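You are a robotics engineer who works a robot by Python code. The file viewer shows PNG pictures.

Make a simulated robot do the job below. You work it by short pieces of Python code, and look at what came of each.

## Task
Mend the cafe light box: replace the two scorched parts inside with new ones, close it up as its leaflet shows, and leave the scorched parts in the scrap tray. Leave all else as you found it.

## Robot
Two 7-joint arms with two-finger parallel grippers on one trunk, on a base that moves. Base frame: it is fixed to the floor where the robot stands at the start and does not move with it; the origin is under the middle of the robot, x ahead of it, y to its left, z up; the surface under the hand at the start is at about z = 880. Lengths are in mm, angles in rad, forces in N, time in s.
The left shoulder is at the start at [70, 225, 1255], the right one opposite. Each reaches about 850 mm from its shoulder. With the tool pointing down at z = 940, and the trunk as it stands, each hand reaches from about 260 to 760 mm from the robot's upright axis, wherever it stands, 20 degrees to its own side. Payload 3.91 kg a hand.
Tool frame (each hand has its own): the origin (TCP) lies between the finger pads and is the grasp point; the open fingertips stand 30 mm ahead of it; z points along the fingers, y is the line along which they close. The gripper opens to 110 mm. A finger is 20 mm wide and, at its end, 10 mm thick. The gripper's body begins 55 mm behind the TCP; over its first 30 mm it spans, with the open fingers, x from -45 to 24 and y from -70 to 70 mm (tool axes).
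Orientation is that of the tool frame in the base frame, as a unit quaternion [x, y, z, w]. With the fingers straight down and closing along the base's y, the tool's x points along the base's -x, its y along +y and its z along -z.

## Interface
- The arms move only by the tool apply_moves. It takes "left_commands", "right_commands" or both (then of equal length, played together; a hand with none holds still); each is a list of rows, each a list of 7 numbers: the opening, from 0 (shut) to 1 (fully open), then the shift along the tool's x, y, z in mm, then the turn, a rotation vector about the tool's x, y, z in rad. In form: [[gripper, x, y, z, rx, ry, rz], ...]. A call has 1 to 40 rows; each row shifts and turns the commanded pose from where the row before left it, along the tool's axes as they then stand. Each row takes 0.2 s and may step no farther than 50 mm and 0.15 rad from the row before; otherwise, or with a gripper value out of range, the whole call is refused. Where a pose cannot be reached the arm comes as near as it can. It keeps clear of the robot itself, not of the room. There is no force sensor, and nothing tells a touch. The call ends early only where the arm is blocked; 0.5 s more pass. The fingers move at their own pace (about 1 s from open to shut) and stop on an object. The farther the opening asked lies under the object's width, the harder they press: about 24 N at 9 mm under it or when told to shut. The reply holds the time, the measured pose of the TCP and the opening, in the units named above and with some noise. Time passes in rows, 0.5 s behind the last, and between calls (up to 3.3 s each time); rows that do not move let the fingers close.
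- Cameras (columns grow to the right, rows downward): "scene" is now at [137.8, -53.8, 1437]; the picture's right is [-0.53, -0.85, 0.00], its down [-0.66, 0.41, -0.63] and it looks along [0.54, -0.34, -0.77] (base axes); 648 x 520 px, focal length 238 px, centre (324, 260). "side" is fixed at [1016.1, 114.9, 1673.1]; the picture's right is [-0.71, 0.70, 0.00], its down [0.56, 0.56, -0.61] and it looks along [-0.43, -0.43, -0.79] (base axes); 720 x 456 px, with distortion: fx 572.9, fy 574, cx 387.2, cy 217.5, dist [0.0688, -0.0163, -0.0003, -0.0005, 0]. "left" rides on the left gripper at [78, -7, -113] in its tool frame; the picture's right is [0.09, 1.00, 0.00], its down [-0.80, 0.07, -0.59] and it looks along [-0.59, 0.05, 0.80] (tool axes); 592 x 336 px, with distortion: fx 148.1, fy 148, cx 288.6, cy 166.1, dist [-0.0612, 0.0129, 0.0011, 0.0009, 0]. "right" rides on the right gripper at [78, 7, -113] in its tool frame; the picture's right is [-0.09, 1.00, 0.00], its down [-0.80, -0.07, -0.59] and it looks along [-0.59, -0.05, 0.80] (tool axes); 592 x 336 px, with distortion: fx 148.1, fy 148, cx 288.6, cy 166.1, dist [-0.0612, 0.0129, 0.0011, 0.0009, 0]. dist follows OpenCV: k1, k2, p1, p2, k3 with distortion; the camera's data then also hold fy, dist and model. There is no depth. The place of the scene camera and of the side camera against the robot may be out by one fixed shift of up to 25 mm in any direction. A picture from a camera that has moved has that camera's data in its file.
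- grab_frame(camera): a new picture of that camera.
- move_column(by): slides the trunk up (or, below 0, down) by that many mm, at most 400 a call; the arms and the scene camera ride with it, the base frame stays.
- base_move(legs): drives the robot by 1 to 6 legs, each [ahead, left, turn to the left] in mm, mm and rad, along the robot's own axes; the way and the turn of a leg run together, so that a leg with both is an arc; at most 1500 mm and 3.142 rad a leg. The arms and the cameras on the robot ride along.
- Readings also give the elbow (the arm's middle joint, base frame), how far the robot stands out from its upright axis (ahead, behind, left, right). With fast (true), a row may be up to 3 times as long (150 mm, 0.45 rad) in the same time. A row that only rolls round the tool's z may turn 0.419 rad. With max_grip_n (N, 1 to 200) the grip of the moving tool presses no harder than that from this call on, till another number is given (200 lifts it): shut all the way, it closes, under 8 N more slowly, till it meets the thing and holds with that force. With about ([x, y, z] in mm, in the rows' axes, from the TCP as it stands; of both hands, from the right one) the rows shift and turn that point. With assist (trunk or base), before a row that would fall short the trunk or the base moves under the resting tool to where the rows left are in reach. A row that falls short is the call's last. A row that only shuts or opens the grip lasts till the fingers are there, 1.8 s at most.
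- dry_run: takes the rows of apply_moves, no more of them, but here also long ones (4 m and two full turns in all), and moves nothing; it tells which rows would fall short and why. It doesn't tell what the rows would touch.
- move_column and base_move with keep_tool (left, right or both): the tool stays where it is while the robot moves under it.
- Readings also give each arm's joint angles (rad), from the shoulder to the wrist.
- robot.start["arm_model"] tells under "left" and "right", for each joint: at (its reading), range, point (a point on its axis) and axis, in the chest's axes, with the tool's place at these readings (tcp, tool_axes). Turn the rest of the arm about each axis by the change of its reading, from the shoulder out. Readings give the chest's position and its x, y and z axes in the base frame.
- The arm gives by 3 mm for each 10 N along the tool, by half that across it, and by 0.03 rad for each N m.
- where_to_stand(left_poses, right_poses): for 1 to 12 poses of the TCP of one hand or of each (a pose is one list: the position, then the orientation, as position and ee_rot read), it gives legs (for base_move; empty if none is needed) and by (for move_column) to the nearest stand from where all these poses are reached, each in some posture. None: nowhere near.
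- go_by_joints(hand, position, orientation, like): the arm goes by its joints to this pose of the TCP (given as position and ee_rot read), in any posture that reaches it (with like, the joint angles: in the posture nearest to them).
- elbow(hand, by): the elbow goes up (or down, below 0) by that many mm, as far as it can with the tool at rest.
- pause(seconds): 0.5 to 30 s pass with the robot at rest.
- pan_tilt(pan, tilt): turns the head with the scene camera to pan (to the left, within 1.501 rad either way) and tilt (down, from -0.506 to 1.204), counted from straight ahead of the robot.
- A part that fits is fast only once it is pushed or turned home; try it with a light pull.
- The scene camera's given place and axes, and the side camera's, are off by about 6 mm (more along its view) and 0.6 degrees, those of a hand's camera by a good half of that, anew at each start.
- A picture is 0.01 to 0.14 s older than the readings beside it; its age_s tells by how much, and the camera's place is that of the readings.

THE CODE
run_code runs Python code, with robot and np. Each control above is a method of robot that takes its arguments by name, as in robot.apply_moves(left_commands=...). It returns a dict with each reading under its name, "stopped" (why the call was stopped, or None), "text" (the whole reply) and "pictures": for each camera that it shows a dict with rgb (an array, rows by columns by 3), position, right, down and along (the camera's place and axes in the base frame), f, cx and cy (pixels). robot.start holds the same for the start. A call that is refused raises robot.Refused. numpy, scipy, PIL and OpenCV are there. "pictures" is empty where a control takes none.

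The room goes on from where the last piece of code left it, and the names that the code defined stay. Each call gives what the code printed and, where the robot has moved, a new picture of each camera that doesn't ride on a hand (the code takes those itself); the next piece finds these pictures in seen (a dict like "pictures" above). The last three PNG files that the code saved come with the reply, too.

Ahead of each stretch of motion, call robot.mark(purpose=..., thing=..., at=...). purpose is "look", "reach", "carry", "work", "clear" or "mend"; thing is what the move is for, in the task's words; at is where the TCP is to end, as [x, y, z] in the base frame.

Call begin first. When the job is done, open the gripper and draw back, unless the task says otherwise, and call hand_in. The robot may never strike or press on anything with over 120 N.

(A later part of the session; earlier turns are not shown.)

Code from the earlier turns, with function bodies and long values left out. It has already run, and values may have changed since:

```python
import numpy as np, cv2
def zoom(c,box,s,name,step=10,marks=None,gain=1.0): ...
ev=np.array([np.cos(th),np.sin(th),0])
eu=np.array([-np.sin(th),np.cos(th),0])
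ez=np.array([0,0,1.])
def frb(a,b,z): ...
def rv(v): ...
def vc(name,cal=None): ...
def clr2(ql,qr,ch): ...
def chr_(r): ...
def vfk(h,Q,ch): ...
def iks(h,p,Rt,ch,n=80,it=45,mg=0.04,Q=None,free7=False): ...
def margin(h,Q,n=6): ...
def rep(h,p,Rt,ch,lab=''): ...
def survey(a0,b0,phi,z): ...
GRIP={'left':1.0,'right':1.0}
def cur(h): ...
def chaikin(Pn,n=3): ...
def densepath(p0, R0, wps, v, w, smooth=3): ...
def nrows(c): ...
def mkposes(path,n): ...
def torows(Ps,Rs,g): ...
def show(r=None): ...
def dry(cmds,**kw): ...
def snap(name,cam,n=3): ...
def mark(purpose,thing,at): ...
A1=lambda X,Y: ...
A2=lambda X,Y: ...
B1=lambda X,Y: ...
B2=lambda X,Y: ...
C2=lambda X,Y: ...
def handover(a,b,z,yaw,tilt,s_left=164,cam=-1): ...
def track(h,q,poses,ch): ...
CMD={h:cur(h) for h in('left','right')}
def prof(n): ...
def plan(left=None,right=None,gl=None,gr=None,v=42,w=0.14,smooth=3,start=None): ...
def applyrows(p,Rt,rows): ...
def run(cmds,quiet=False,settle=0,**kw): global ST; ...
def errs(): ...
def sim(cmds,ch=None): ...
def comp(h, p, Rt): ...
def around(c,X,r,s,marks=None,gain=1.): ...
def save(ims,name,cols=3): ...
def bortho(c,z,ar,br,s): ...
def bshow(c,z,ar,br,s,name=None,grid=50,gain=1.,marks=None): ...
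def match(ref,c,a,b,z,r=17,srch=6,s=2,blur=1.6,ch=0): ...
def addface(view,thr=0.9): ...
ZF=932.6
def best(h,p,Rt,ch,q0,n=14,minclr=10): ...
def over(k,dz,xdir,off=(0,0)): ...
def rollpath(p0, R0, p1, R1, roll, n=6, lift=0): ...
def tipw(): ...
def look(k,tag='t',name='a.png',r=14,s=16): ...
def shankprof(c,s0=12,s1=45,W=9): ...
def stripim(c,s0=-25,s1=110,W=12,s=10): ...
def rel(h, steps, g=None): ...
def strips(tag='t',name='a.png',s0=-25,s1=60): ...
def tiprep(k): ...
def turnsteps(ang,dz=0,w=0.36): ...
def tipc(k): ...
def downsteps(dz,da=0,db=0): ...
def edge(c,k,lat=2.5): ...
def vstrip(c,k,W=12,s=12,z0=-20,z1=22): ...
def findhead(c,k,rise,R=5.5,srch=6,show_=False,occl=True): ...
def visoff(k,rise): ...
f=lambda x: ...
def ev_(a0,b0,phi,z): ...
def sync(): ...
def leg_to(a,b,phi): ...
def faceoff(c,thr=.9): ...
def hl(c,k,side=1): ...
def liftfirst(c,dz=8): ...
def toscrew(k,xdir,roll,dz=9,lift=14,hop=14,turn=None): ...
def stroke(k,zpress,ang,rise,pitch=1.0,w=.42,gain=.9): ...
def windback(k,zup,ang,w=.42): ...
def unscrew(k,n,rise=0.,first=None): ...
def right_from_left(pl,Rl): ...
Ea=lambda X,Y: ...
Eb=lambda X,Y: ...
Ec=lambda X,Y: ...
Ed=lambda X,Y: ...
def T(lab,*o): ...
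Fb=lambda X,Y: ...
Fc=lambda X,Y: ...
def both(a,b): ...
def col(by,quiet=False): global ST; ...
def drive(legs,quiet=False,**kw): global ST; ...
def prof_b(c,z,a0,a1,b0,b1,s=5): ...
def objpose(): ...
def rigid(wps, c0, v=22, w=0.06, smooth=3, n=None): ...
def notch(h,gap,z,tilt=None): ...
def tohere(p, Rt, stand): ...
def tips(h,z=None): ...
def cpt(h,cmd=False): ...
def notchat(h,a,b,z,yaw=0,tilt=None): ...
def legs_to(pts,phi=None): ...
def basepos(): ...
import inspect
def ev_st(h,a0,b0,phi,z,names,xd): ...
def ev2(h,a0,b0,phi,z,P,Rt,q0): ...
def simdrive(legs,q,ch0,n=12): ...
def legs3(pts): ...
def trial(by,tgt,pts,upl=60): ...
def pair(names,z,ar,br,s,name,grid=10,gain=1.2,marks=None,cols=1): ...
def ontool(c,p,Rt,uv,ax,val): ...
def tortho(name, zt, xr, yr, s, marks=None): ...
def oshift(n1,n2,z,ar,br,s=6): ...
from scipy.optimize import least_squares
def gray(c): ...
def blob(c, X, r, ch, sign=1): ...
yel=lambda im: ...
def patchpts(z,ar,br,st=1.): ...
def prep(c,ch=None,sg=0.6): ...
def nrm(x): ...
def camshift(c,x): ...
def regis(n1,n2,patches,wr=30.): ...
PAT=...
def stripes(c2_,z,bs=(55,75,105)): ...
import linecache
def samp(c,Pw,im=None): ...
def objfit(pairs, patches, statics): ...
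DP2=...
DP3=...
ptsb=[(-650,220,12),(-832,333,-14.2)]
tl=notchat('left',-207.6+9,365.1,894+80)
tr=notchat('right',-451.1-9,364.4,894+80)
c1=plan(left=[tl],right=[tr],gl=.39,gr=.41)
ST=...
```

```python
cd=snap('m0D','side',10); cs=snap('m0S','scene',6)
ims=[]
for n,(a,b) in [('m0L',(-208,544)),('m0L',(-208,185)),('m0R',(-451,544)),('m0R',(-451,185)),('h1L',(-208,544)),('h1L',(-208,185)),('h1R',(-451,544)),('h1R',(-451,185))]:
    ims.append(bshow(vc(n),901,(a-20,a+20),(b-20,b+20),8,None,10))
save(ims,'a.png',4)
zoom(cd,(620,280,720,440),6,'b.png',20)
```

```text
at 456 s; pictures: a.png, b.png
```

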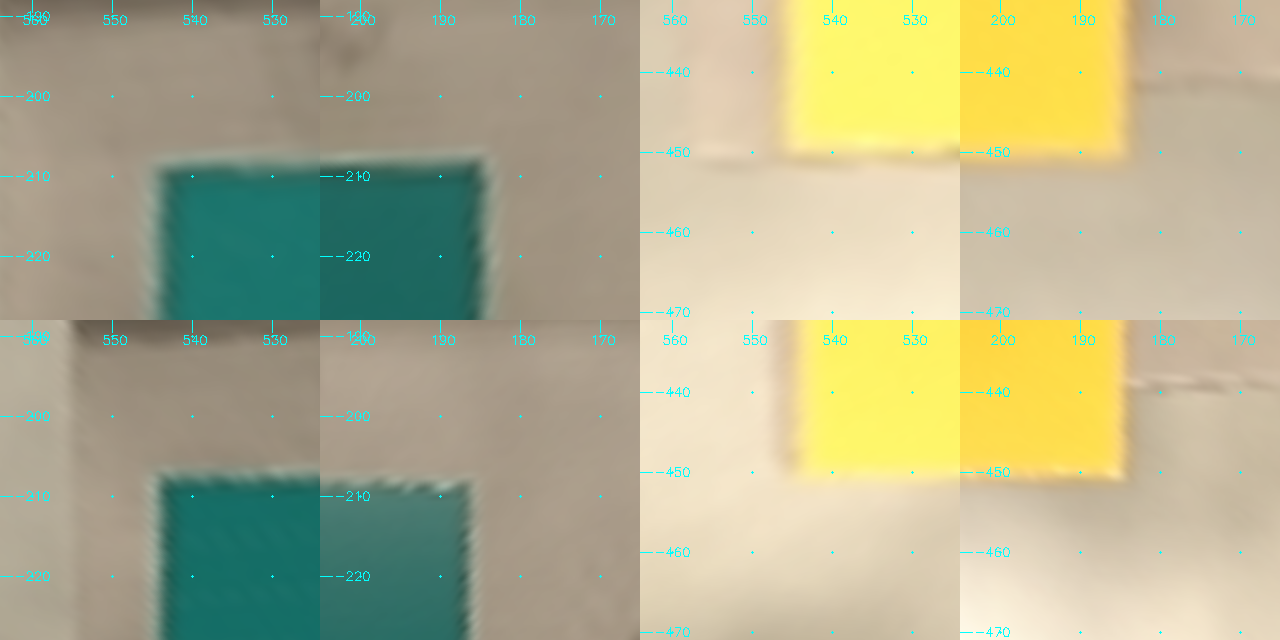

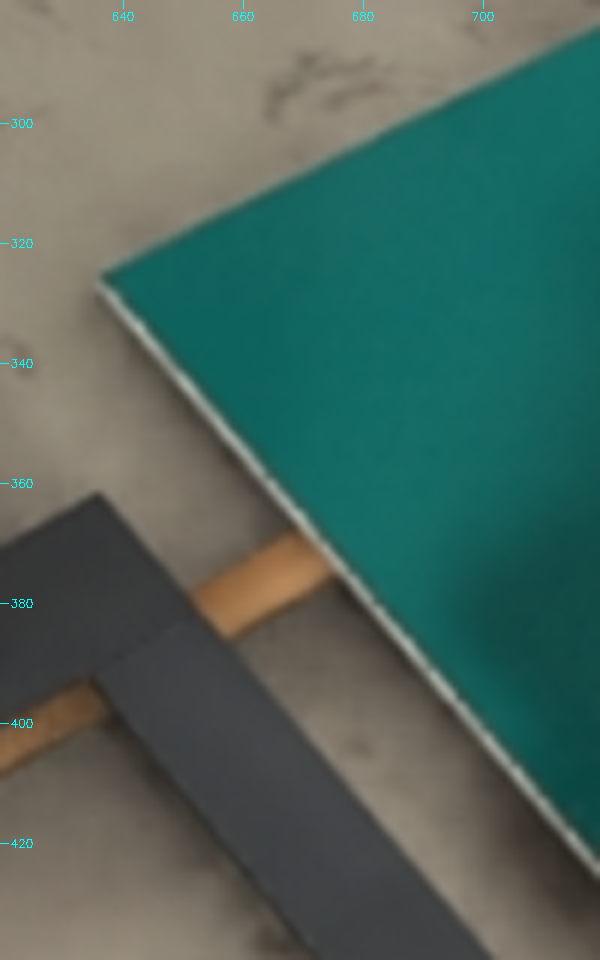

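```python
mark('reach','face and diffuser',frb(-464,364.5,916))
col(-77)
print(cpt('left').round(1),cpt('right').round(1))
cl=snap('m1L','left',5); cr=snap('m1R','right',5)
save([bshow(cl,901,(-240,-170),(300,430),5,None,10),bshow(cr,901,(-490,-420),(300,430),5,None,10),bshow(vc('h1L'),901,(-240,-170),(300,430),5,None,10),bshow(vc('h1R'),901,(-490,-420),(300,430),5,None,10)],'a.png',2)
```

```text
left box [-186.2  364.5  918.1] z [-0.105 -0.003 -0.994] xdir 179.9 gap 42.3 q [ 1.53  0.19 -2.14  0.71 -1.22  0.48  2.4 ] clr 251
right box [-472.3  365.5  921. ] z [ 0.105 -0.001 -0.994] xdir -0.1 gap 45.1 q [ 1.68 -0.25 -2.05  1.65 -1.07 -0.04  0.07] clr 256
base [-826.3  336.8] phi -14.5 chest z 1301.5 t 457.2 stopped None
meas-cmd {'left': ([0.1, -0.6, -0.7], [-3.0, 0.0, -2.0]), 'right': ([0.1, 1.1, 2.2], [-1.0, -1.0, -3.0])}
[-198.5  364.4  896.3] [-460.   365.4  899.2]
at 457 s; pictures: scene, side, a.png
```

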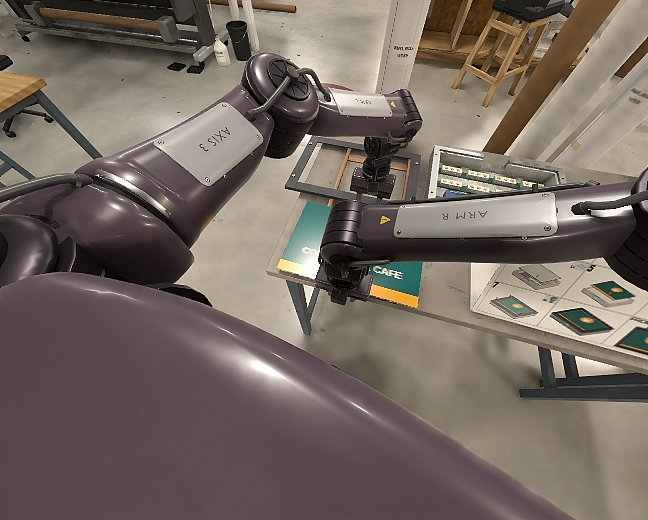

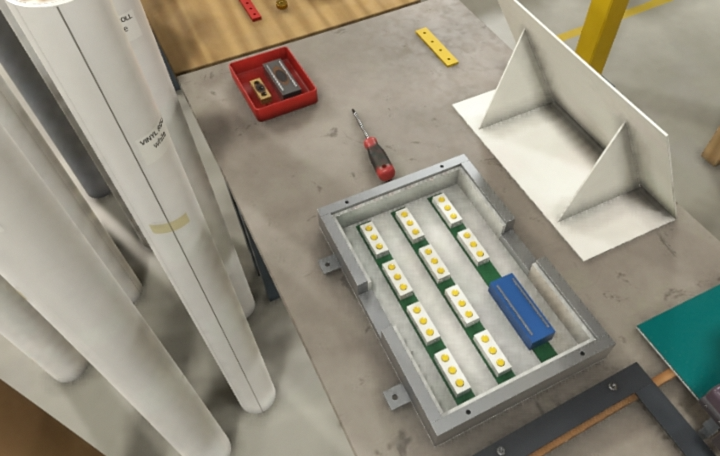

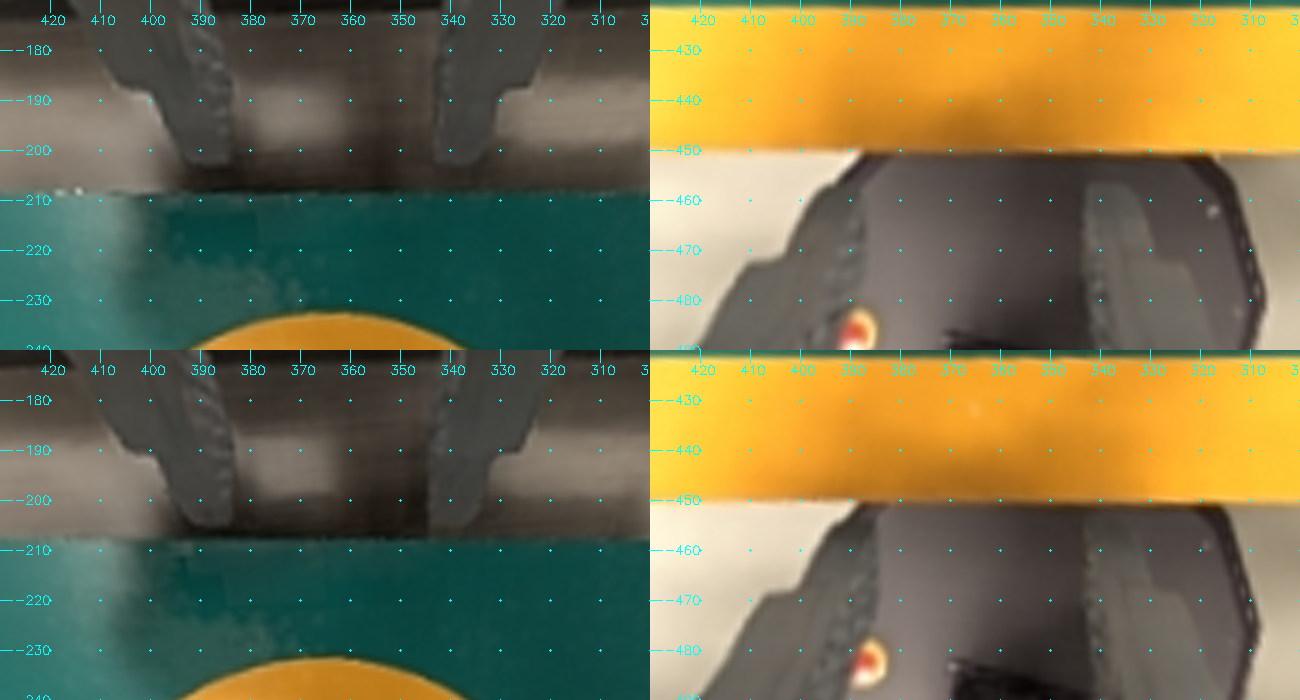

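```python
c1=both(rel('left',[(-2,0,-1.5,0),(-3,0,-1,0),(-2.5,0,0,0),(-2.2,0,0,0),(-1.8,0,0,0),(-1.3,0,0,0)]),rel('right',[(2,-.5,-2.5,0),(3,-.4,-2,0),(2.5,0,0,0),(2.2,0,0,0),(1.6,0,0,0),(1.1,0,0,0)]))
run(c1,settle=2); print(cpt('left').round(1),cpt('left',True).round(1),cpt('right').round(1),cpt('right',True).round(1))
cl=snap('m2L','left',5); cr=snap('m2R','right',5)
save([zoom(vc(n),(230,100,350,180),5,None,10,gain=1.3) for n in ('m2L','m2R','h0L','h0R')],'a.png',2)
```

```text
left box [-194.9  366.5  915.9] z [-0.097 -0.004 -0.995] xdir 180.0 gap 42.4 q [ 1.54  0.25 -2.09  0.82 -1.21  0.4   2.45] clr 254
right box [-462.8  363.1  917.1] z [ 0.096 -0.003 -0.995] xdir -0.0 gap 45.0 q [ 1.64 -0.23 -2.03  1.6  -1.1  -0.06  0.  ] clr 247
base [-826.3  336.8] phi -14.5 chest z 1301.4 t 458.9 stopped None
meas-cmd {'left': ([4.1, 1.4, -0.4], [-4.0, -8.0, -0.0]), 'right': ([-2.7, -0.4, 2.8], [-3.0, 9.0, -0.0])}
[-207.1  366.4  894. ] [-211.4  365.1  894.5] [-450.6  363.   895.2] [-447.7  363.5  892.5]
at 459 s; pictures: scene, side, a.png
```

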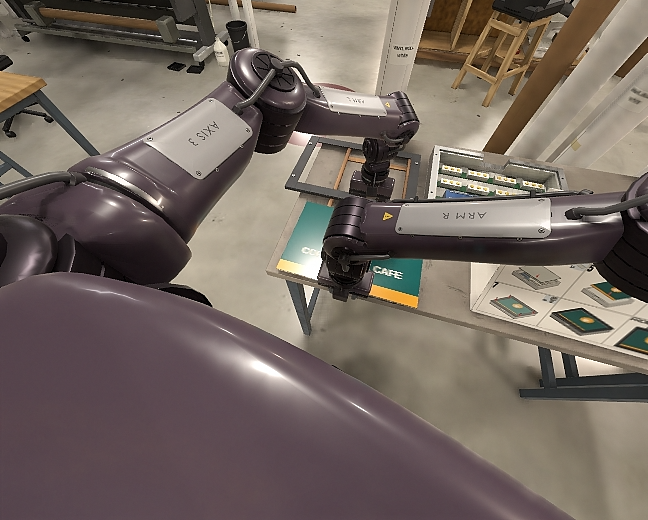

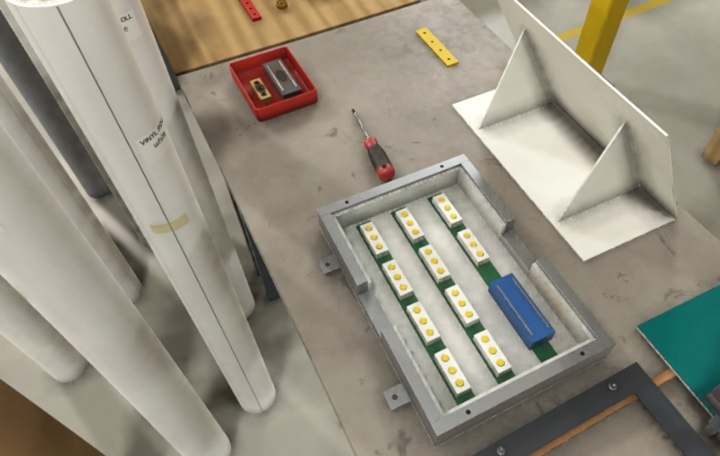

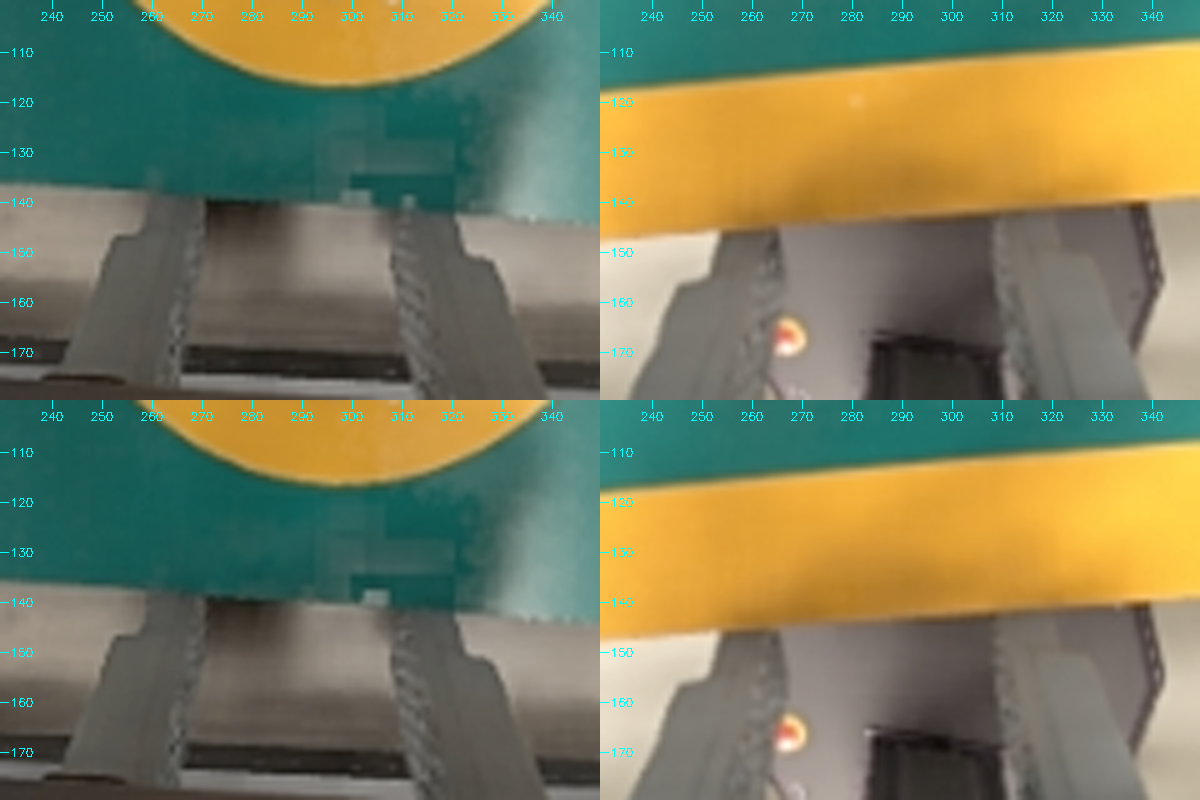

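```python
mark('carry','face and diffuser',frb(-135.8,1.5,947.8))
col(15); print(cpt('left').round(1),cpt('right').round(1))
cd=snap('m3D','side',8); cl=snap('m3L','left',5); cr=snap('m3R','right',5)
save([zoom(vc(n),(620,280,720,440),5,None,20) for n in ('m0D','m3D')],'a.png',2)
save([zoom(vc(n),(60,0,520,190),2.6,None,20,gain=1.2) for n in ('m3L','m3R')],'b.png',1)
```

```text
left box [-194.5  366.   929.4] z [-0.097 -0.004 -0.995] xdir 180.0 gap 42.4 q [ 1.54  0.25 -2.1   0.82 -1.2   0.4   2.46] clr 255
right box [-463.3  364.   929. ] z [ 0.095 -0.001 -0.995] xdir -0.0 gap 45.0 q [ 1.62 -0.23 -2.02  1.59 -1.11 -0.06 -0.  ] clr 252
base [-826.4  336.7] phi -14.5 chest z 1317.0 t 459.8 stopped None
meas-cmd {'left': ([4.6, 0.9, -1.9], [-4.0, -8.0, -0.0]), 'right': ([-3.2, 0.5, -0.3], [-1.0, 9.0, -0.0])}
[-206.6  365.9  907.5] [-451.2  363.9  907.1]
at 460 s; pictures: scene, side, a.png, b.png
```

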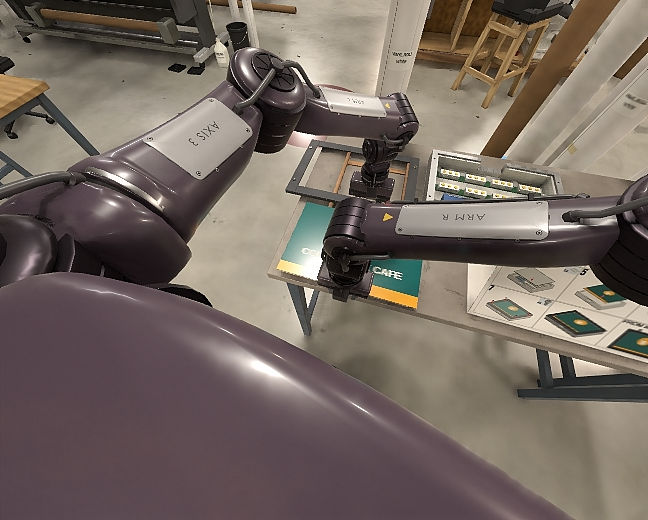

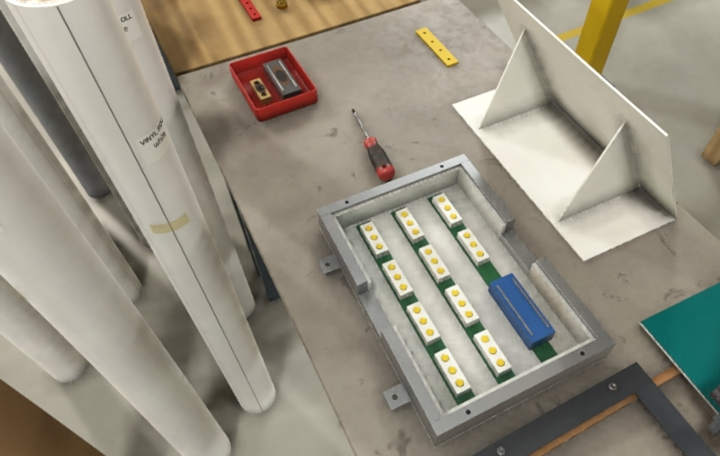

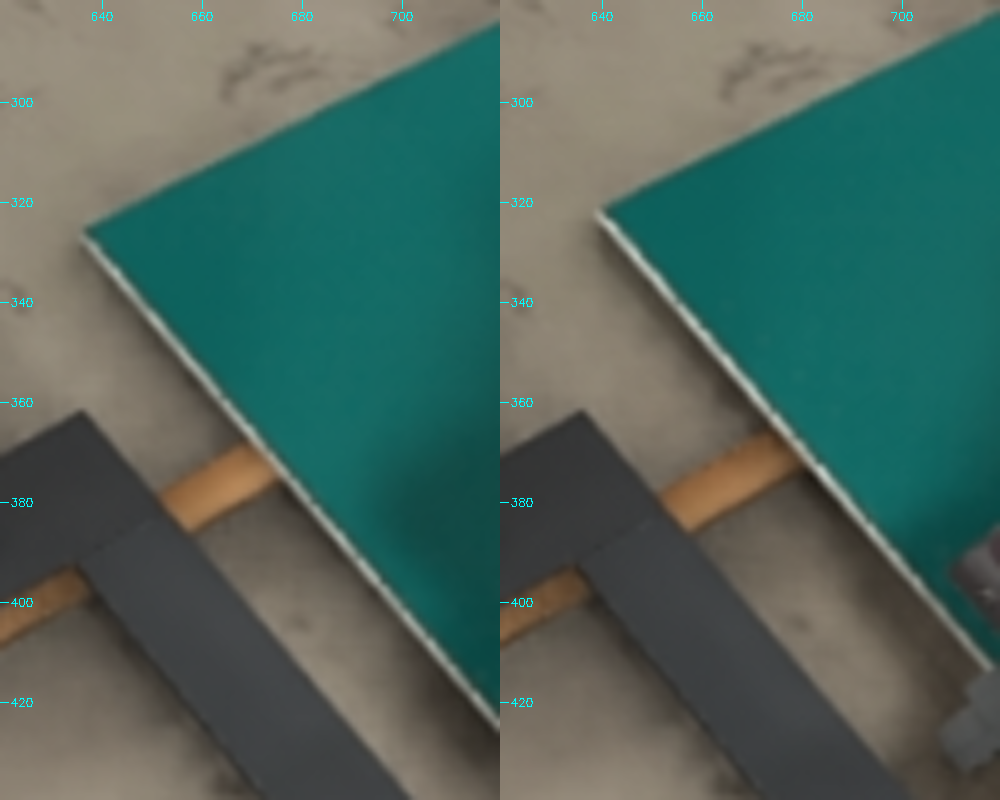

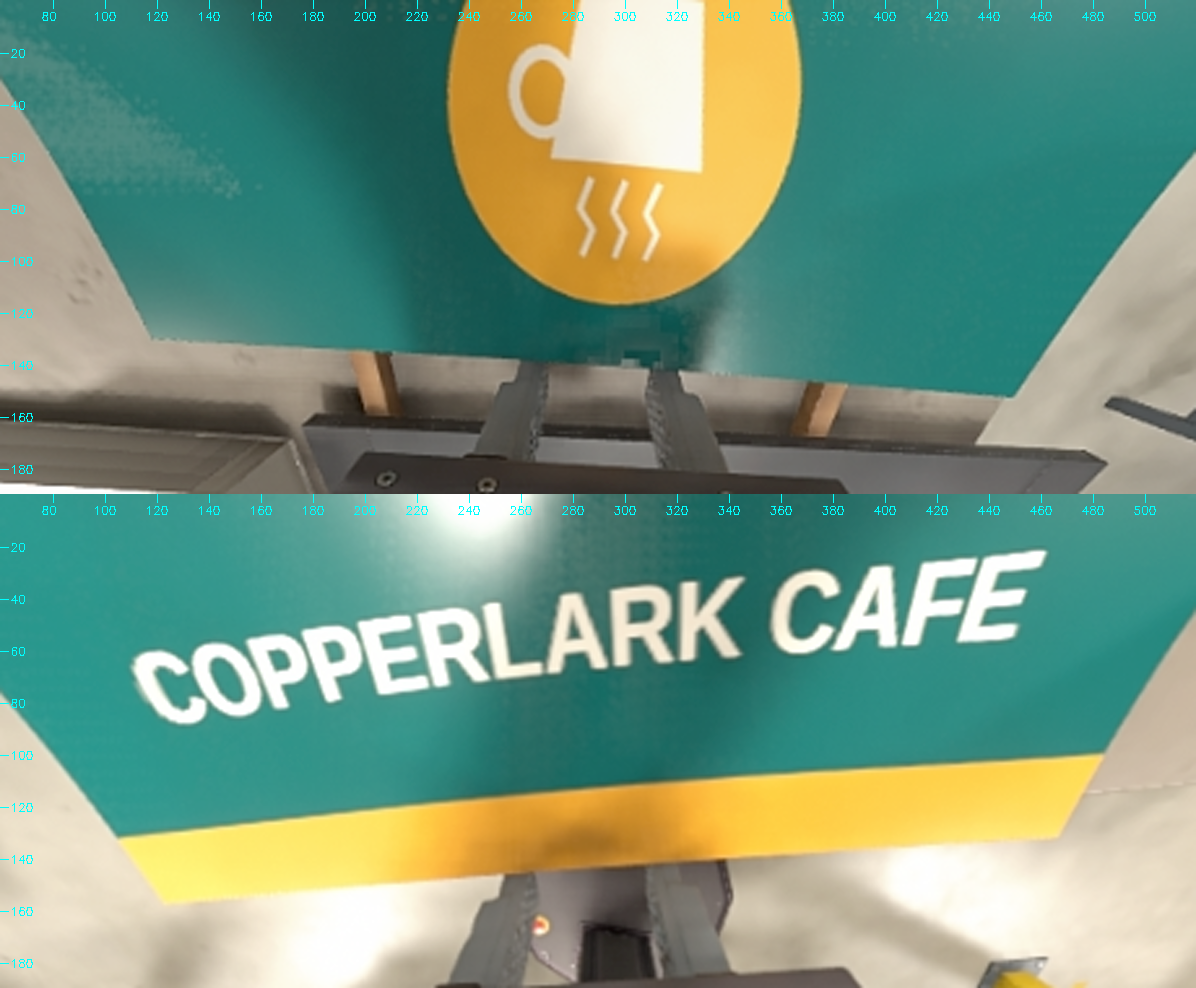

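```python
col(58,True)
c0=(cur('left')[0]+cur('right')[0])/2
run(rigid([(c0+ev*11,0)],c0,v=4),quiet=True); print(cpt('left').round(1),cpt('right').round(1))
cen=(cpt('left')+cpt('right'))/2; bp=basepos(); tgt=bp[:2]+np.array([-1.5,1.1])-cen[:2]; print(tgt)
lg=legs_to([(max(tgt[0],-515)-2,155),(min(tgt[0],-508),tgt[1])])
simdrive(lg,{h:np.array(ST[h+'_joint angles']) for h in CMD},chr_(ST),n=5)
drive(lg); print(cpt('left').round(1),cpt('right').round(1))
ST=robot.pan_tilt(pan=0.3,tilt=1.0)
cl=snap('m4L','left',5); cr=snap('m4R','right',5); cd=snap('m4D','side',10); cs=snap('m4S','scene',5)
save([zoom(c,(60,0,520,190),2.6,None,20,gain=1.2) for c in (cl,cr)],'a.png',1)
```

```text
[-196.2  366.7  965.1] [-440.1  363.4  966.6]
[-509.733  -27.255]
([-748.0, 291.0], -15, {'left': (252, [-107.0, 324.0, 994.0]), 'right': (200, [-375.0, 322.0, 992.0])}, 412)
([-669.0, 246.0], -15, {'left': (248, [-28.0, 279.0, 994.0]), 'right': (144, [-296.0, 276.0, 992.0])}, 384)
([-590.0, 200.0], -15, {'left': (270, [51.0, 233.0, 994.0]), 'right': (115, [-218.0, 231.0, 992.0])}, 377)
([-512.0, 155.0], -15, {'left': (300, [129.0, 188.0, 994.0]), 'right': (119, [-139.0, 186.0, 992.0])}, 392)
([-511.0, 109.0], -15, {'left': (265, [130.0, 142.0, 994.0]), 'right': (87, [-138.0, 140.0, 992.0])}, 436)
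([-511.0, 64.0], -15, {'left': (234, [130.0, 97.0, 994.0]), 'right': (65, [-138.0, 94.0, 992.0])}, 480)
([-510.0, 18.0], -15, {'left': (206, [131.0, 51.0, 994.0]), 'right': (58, [-137.0, 49.0, 992.0])}, 525)
([-510.0, -27.0], -15, {'left': (183, [131.0, 6.0, 994.0]), 'right': (59, [-137.0, 3.0, 992.0])}, 570)
left box [131.3   7.5 988.5] z [-0.098 -0.006 -0.995] xdir -179.9 gap 42.4 q [ 1.53  0.2  -2.12  0.72 -1.21  0.45  2.41] clr 184
right box [-136.3    5.1  989. ] z [ 0.096 -0.005 -0.995] xdir 0.1 gap 45.1 q [ 1.62 -0.23 -2.02  1.56 -1.11 -0.04 -0.03] clr 58
base [-510.1  -27.8] phi -14.3 chest z 1374.1 t 477.0 stopped None
meas-cmd {'left': ([3.2, 4.4, -0.8], [-6.0, -6.0, -2.0]), 'right': ([-3.5, 4.6, 1.7], [-5.0, 9.0, -3.0])}
[119.1   7.3 966.6] [-124.2    5.   967.1]
at 478 s; pictures: scene, side, a.png
```

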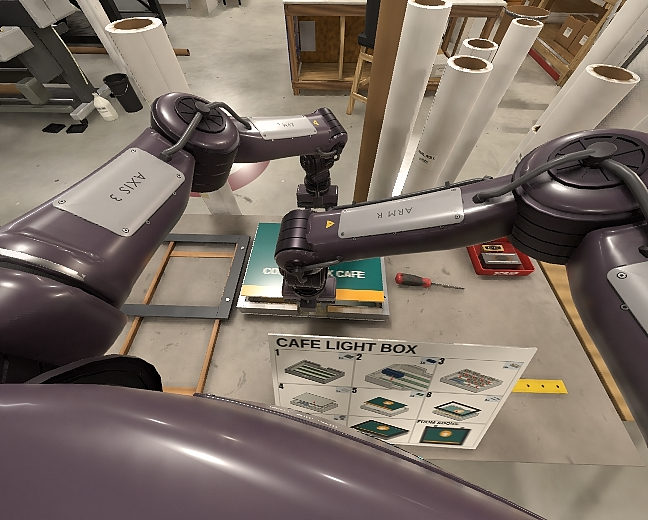

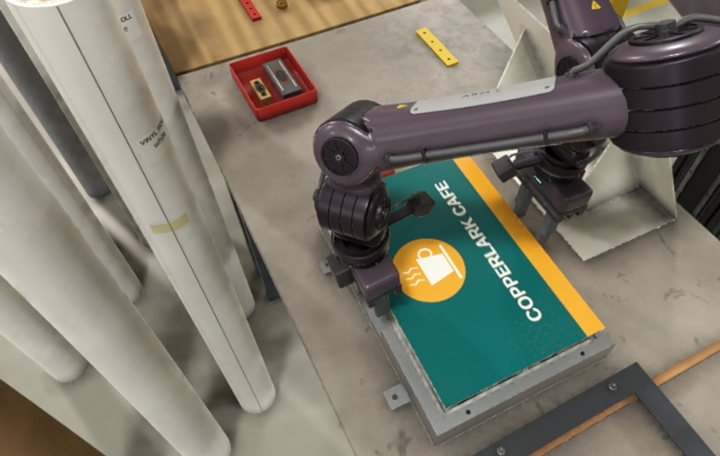

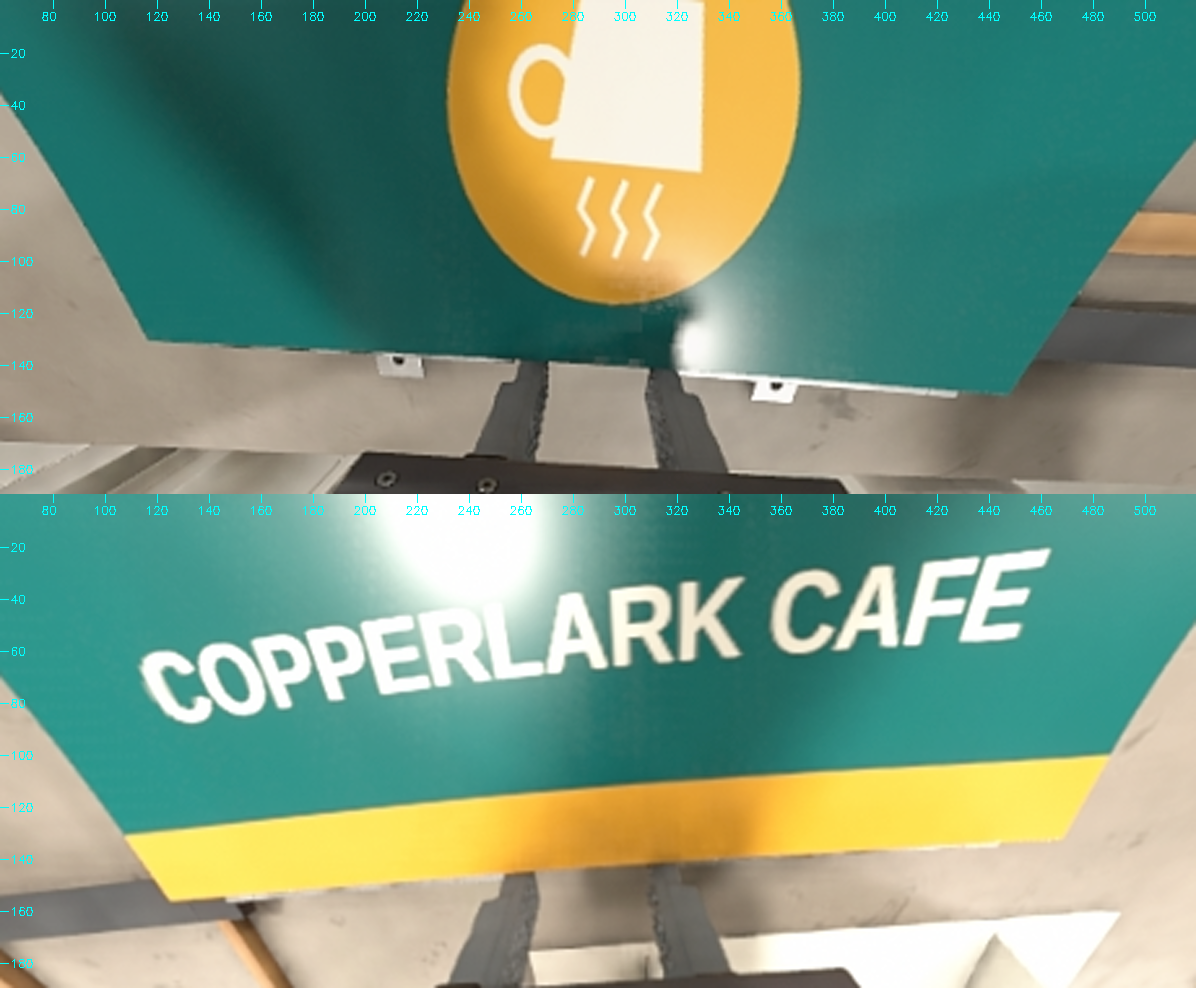

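```python
def visible_patches(n,boxes,z=ZF): return [patchpts(z,ar,br,1.5) for ar,br in boxes]
FB={'D':[((-112,-88),(60,172)),((-112,-88),(-172,-80)),((-75,-35),(70,160)),((-75,-35),(-160,-70)),((-10,40),(10,55))],
    'L':[((60,105),(-55,55)),((10,60),(-55,55))],'R':[((-100,-85),(-150,150)),((-75,-35),(-150,0)),((-75,-35),(0,150))]}
def facefit(pairs,x0,zprior=None,sg=0.7):
    dat=[]
    for n1,n2,key,w in pairs:
        c1_,c2_=vc(n1),vc(n2); i1,i2=prep(c1_,0,sg),prep(c2_,0,sg); Ps=visible_patches(n1,FB[key]); dat.append((c2_,i2,Ps,[nrm(samp(c1_,P_,i1)) for P_ in Ps],w))
    C_=frb(-1.5,1,ZF)
    def f(x):
        Rd=rv((x[3]*ev+x[4]*eu+x[5]*ez)/180); t=x[0]*ev+x[1]*eu+x[2]*ez
        o=[w*30*(nrm(samp(c,(P_-C_)@Rd.T+C_+t,im))-r)/np.sqrt(len(r)) for c,im,Ps,rs,w in dat for P_,r in zip(Ps,rs)]
        if zprior is not None: o.append([(x[2]-zprior)*3,x[3]*1,x[4]*2])
        return np.concatenate(o)
    r=least_squares(f,np.array(x0,float),jac='3-point',loss='soft_l1',f_scale=0.5); return r.x.round(2),round(np.sqrt(2*r.cost/sum(len(d[2]) for d in dat))/30,3)
def facerep(tag):
    cen=(cpt('left')+cpt('right'))/2; dz=cen[2]-925.4; x0=[cen[0]+1.5,cen[1]-1.1,dz,0,0,0]
    print('hands',np.round(x0,1))
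    for sg in (2,0.7): x,e=facefit([('g1D',tag+'D','D',1)],x0,dz,sg); x0=x
    print('side ',x,e)
    print('hcams',*facefit([('g6L',tag+'L','L',1),('g6R',tag+'R','R',1)],x0))
    print('all  ',*facefit([('g1D',tag+'D','D',1.5),('g6L',tag+'L','L',1),('g6R',tag+'R','R',1)],x0))
facerep('m4')
save([bshow(vc('g1D'),ZF,(-150,150),(-210,210),2.2,None,20),bshow(vc('m4D'),ZF+41,(-150,150),(-210,210),2.2,None,20)],'a.png',1)
```

```text
hands [-0.5  0.7 40.9  0.   0.   0. ]
side  [ 0.58  2.13 40.98 -0.77 -2.73 -0.86] 0.256
hcams [-0.53  1.01 40.2  -2.42 -1.22  0.31] 0.09
all   [-0.28  1.29 39.6  -2.55 -2.86  0.1 ] 0.275
at 478 s; pictures: a.png
```

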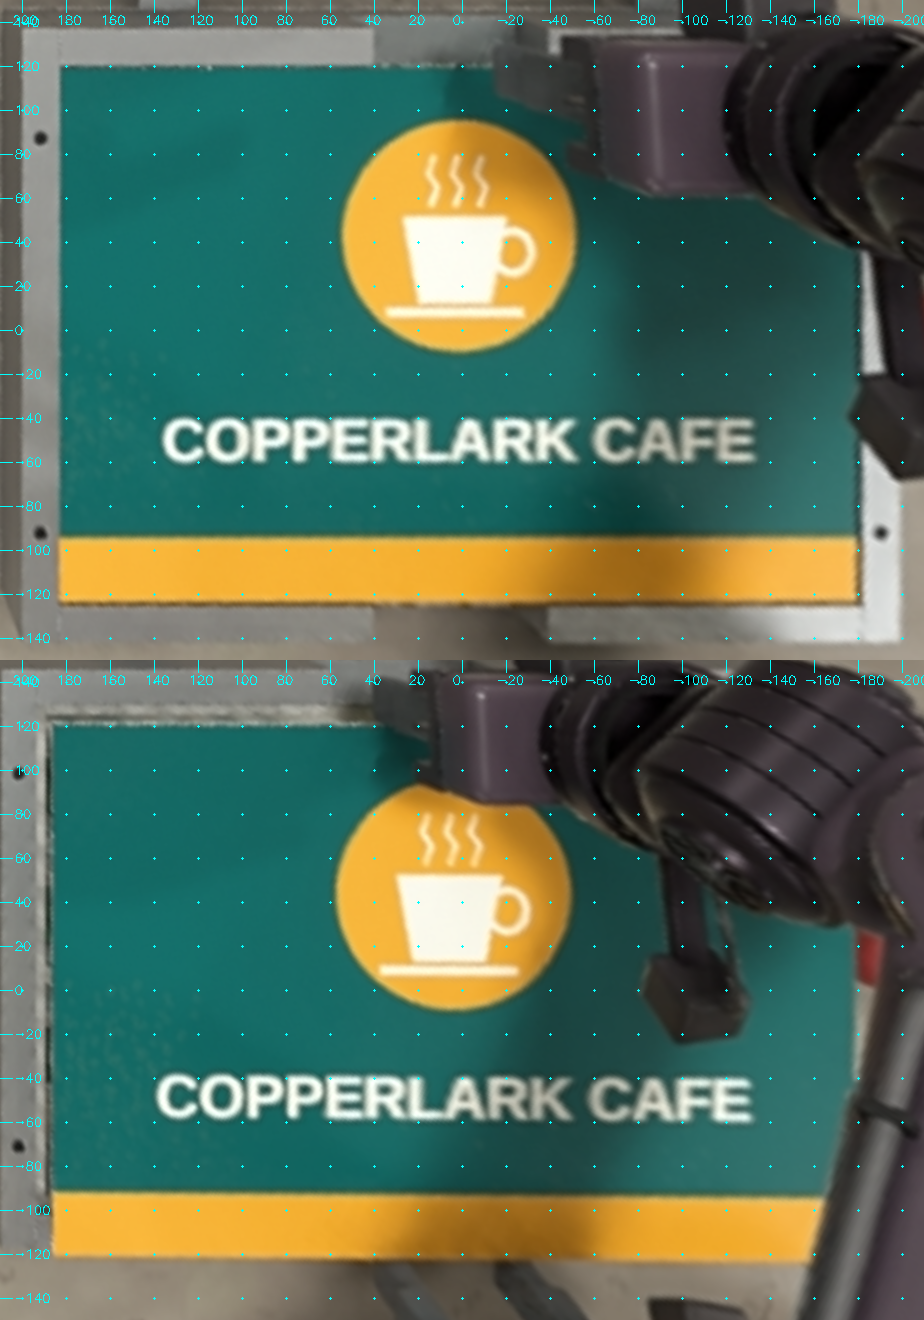

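```python
def rigid6(steps,c0):
    # steps: (da,db,dz,ra,rb,rz) about the point c0 (which moves along)
    out={}
    for h in CMD:
        p,Rt=CMD[h]; Ps=[p];Rs=[Rt]; c=c0.copy()
        for s in steps:
            Rd=rv(s[3]*ev+s[4]*eu+s[5]*ez); c2=c+s[0]*ev+s[1]*eu+s[2]*ez; p=c2+Rd@(p-c); Rt=Rd@Rt; c=c2; Ps.append(p); Rs.append(Rt)
        out[h+'_commands']=torows(Ps,Rs,GRIP[h])
    return out
def shc(): return frb(*((cpt('left')+cpt('right'))/2))
run(rigid6([(0,-1,-1,.005,.002,0),(0,-1,-1,.006,.002,0)],shc()),quiet=True)
col(-27); print(cpt('left').round(1),cpt('right').round(1))
snap('m5L','left',5); snap('m5R','right',5); snap('m5D','side',10); facerep('m5')
dz=(cpt('left')+cpt('right'))[2]/2-925.4
save([bshow(vc('m5L'),ZF,(100,150),(-60,60),6,None,10),bshow(vc('m5R'),ZF,(-155,-105),(-60,60),6,None,10)],'b.png',2)
```

```text
left box [133.8   1.  959.1] z [-0.098  0.008 -0.995] xdir -179.9 gap 42.4 q [ 1.52  0.18 -2.13  0.69 -1.22  0.46  2.4 ] clr 155
right box [-136.8   -3.2  959.8] z [ 0.092  0.009 -0.996] xdir 0.2 gap 45.4 q [ 1.62 -0.22 -2.02  1.56 -1.1  -0.04 -0.04] clr 51
base [-510.8  -28.2] phi -14.5 chest z 1347.3 t 480.0 stopped None
meas-cmd {'left': ([5.6, 0.2, -0.7], [-3.0, -10.0, -3.0]), 'right': ([-4.0, -1.4, 1.0], [-2.0, 9.0, 0.0])}
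[121.6   1.2 937.2] [-124.7   -2.9  937.8]
hands [-0.1 -2.  12.1  0.   0.   0. ]
side  [ 1.11 -0.18 12.13  0.19 -3.72 -0.36] 0.304
hcams [-1.33 -2.35 12.6  -1.19 -4.55  0.69] 0.14
all   [-0.57 -1.5  10.19 -1.19 -5.78  0.41] 0.372
at 480 s; pictures: scene, side, b.png
```

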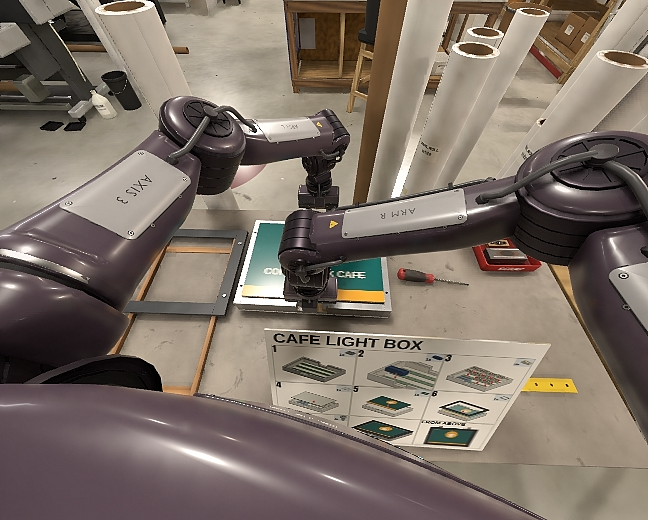

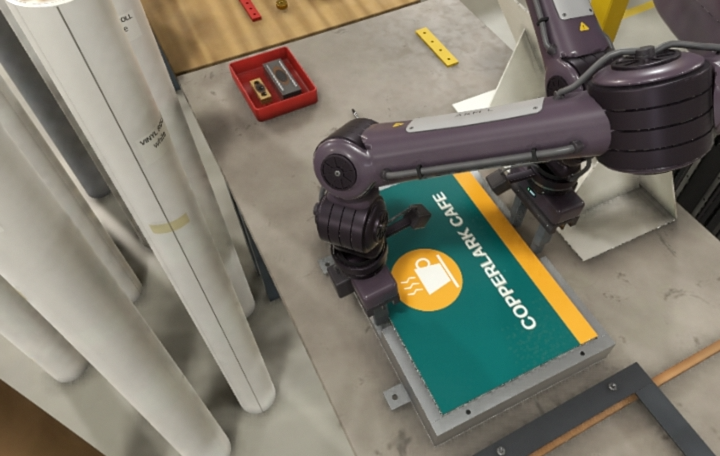

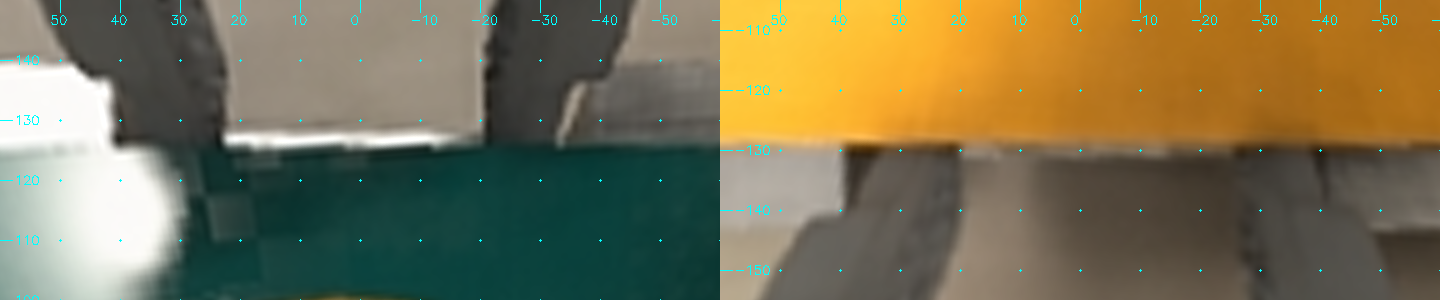

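```python
save([zoom(vc(n),(230,100,350,180),5,None,10,gain=1.3) for n in ('m3L','m3R','m5L','m5R','g7L','g7R')],'a.png',2)
def rawshift(n1,n2,box,ch=0):
    x0,y0,x1,y1=box; A=vc(n1)['rgb'][y0:y1,x0:x1,ch].astype(np.float32); B=vc(n2)['rgb'][y0:y1,x0:x1,ch].astype(np.float32)
    W=np.eye(2,3,dtype=np.float32); cc,W=cv2.findTransformECC(A,B,W,cv2.MOTION_AFFINE,(3,300,1e-7),None,3); return W.round(4).tolist(),round(cc,3)
for a_,b_ in (('m3','m4'),('m3','m5'),('g6','m5'),('g7','m5')):
    print(a_,b_,'L',rawshift(a_+'L',b_+'L',(225,5,375,125)),'R',rawshift(a_+'R',b_+'R',(110,20,470,125)))
cd=vc('m5D'); save([bshow(cd,ZF+11,(-150,150),(90,210),4,None,10),bshow(vc('g1D'),ZF,(-150,150),(90,210),4,None,10)],'b.png',2)
```

```text
m3 m4 L ([[0.9902999997138977, 0.10419999808073044, -2.583899974822998], [-0.14509999752044678, 0.9879999756813049, 11.067700386047363]], 0.966) R ([[0.9957000017166138, 0.010999999940395355, 1.0849000215530396], [0.0013000000035390258, 0.9987000226974487, -0.13379999995231628]], 0.942)
m3 m5 L ([[0.9399999976158142, 0.289000004529953, -4.301300048828125], [-0.4138999879360199, 0.9369000196456909, 32.29180145263672]], 0.955) R ([[0.9987000226974487, 0.01360000018030405, 0.583899974822998], [0.002199999988079071, 1.0010000467300415, -0.45750001072883606]], 0.94)
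g6 m5 L ([[0.9948999881744385, -0.00019999999494757503, -1.6790000200271606], [0.011900000274181366, 0.9922999739646912, -0.7124999761581421]], 0.996) R ([[0.9955999851226807, 0.003700000001117587, -0.16269999742507935], [0.0010000000474974513, 0.9990000128746033, 0.2272000014781952]], 0.981)
g7 m5 L ([[0.9959999918937683, -0.005400000140070915, -0.31209999322891235], [0.013299999758601189, 1.0003999471664429, -0.9661999940872192]], 0.998) R ([[0.9958000183105469, 0.0044999998062849045, -1.0835000276565552], [9.999999747378752e-05, 1.0003999471664429, 0.06610000133514404]], 0.984)
at 480 s; pictures: a.png, b.png
```

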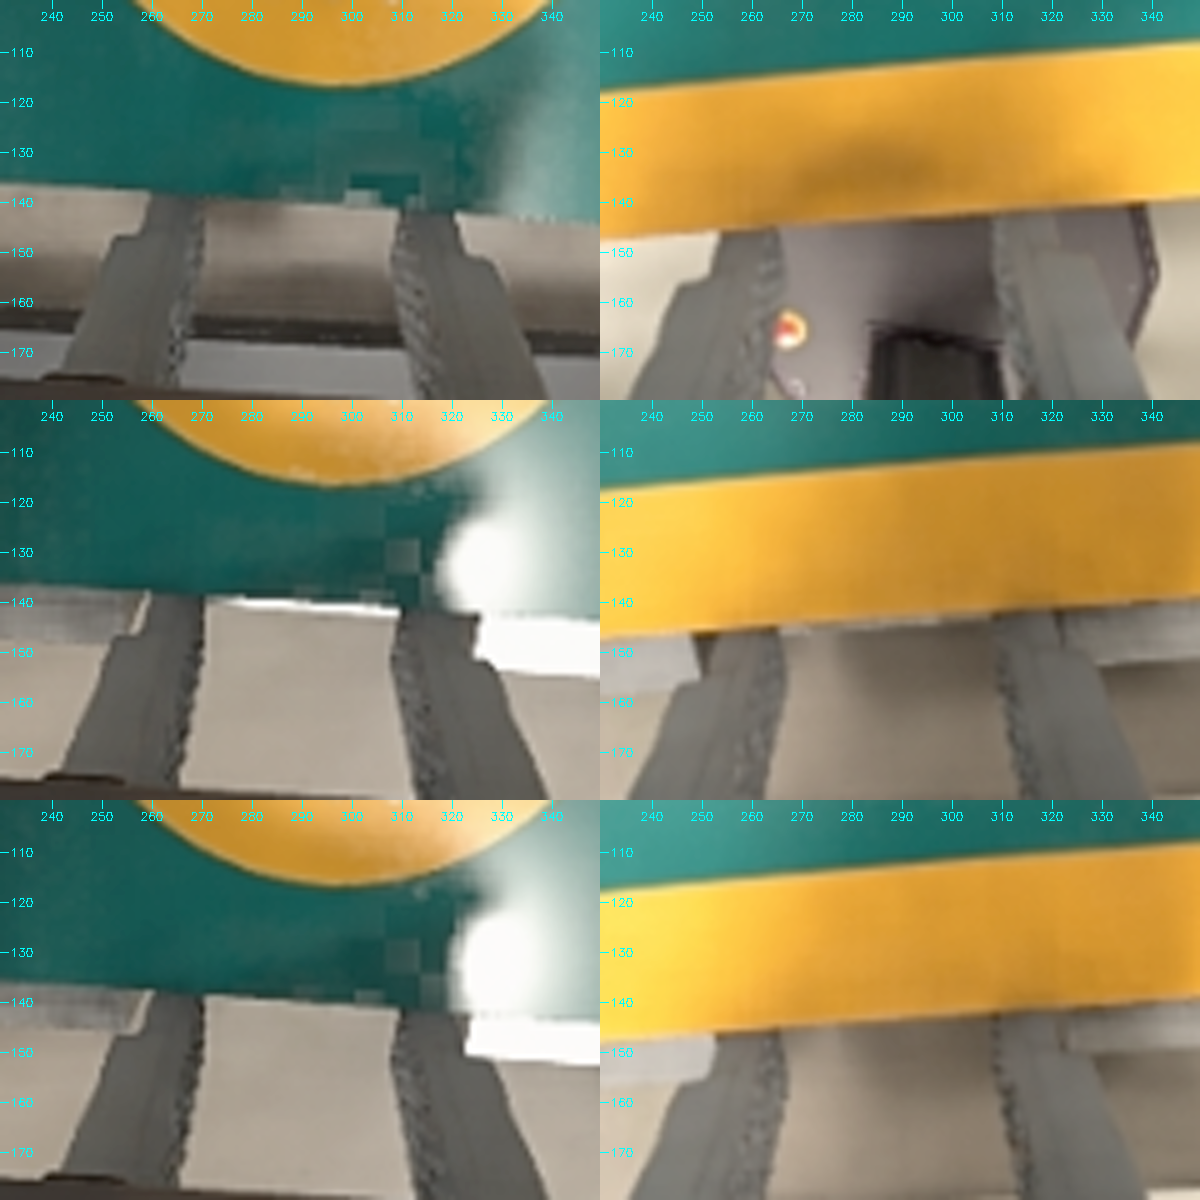

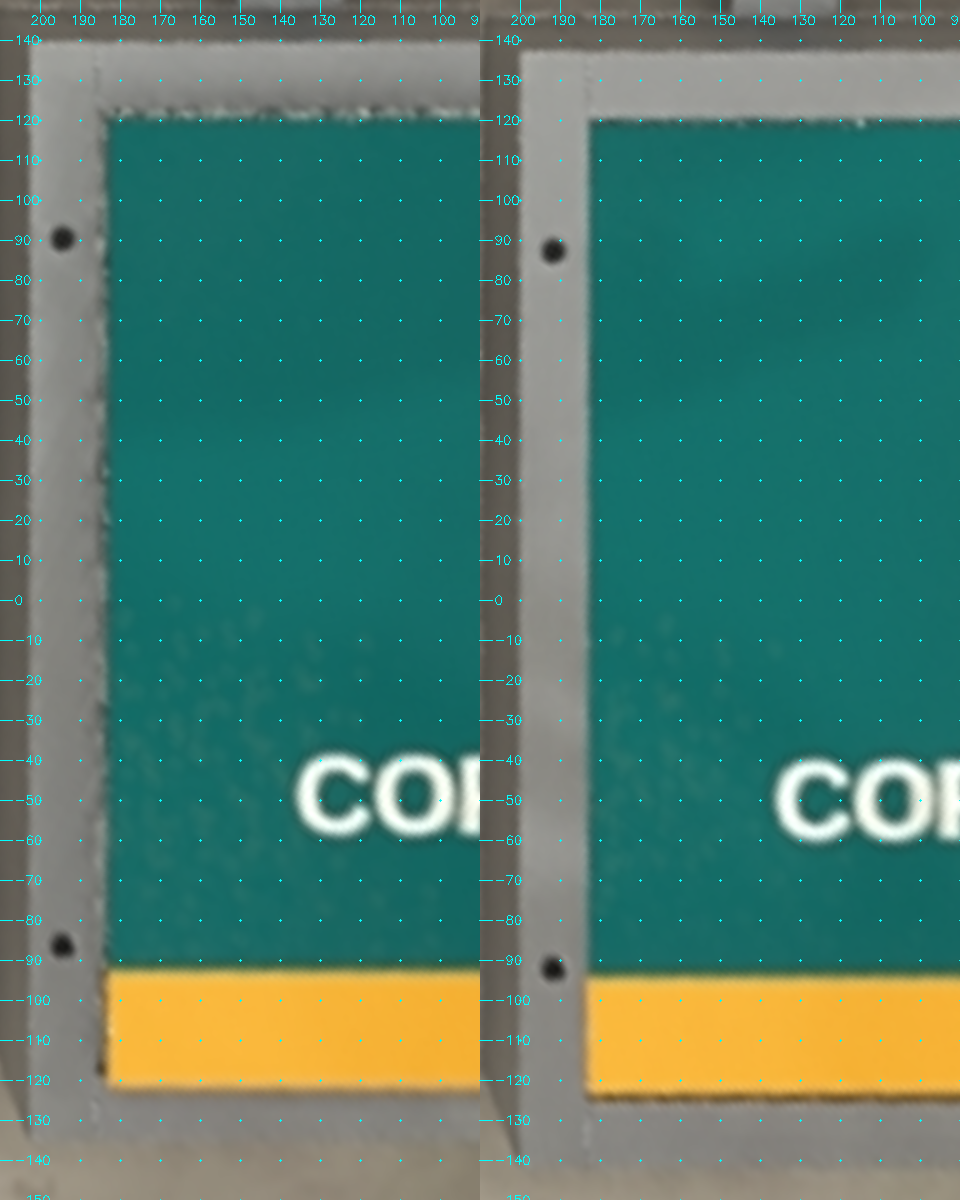

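```python
col(-12.5); print(cpt('left').round(1),cpt('left',True).round(1),cpt('right').round(1),cpt('right',True).round(1))
snap('m6L','left',5); snap('m6R','right',5); cd=snap('m6D','side',10); facerep('m6')
save([bshow(cd,ZF,(-150,150),(-210,210),2.2,None,20),bshow(vc('g1D'),ZF,(-150,150),(-210,210),2.2,None,20)],'b.png',1)
save([bshow(vc(n),ZF,ar,(-210,210),3,None,10) for n,ar in (('m6L',(100,150)),('g6L',(100,150)),('m6R',(-155,-105)),('g6R',(-155,-105)))],'a.png',1)
```

```text
left box [131.5  -0.5 946.6] z [-0.099  0.01  -0.995] xdir -180.0 gap 42.4 q [ 1.52  0.17 -2.13  0.68 -1.23  0.46  2.4 ] clr 144
right box [-136.    -1.2  949.2] z [ 0.091  0.011 -0.996] xdir 0.2 gap 45.2 q [ 1.62 -0.22 -2.02  1.57 -1.1  -0.05 -0.04] clr 53
base [-510.8  -28.2] phi -14.5 chest z 1334.6 t 480.8 stopped None
meas-cmd {'left': ([3.3, -1.3, -0.7], [-1.0, -10.0, -5.0]), 'right': ([-3.2, 0.5, 2.9], [-0.0, 9.0, 0.0])}
[119.3  -0.2 924.7] [115.8   1.1 925.5] [-124.    -1.   927.2] [-120.5   -1.5  924.5]
hands [-0.8 -1.7  0.6  0.   0.   0. ]
side  [-0.18 -0.62  0.65  1.04 -3.95 -0.02] 0.332
hcams [-0.53 -0.86 -0.65  0.89  5.74  0.58] 0.121
all   [-0.25 -0.75  0.15  0.5  -1.53  0.22] 0.348
at 481 s; pictures: scene, side, b.png, a.png
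```

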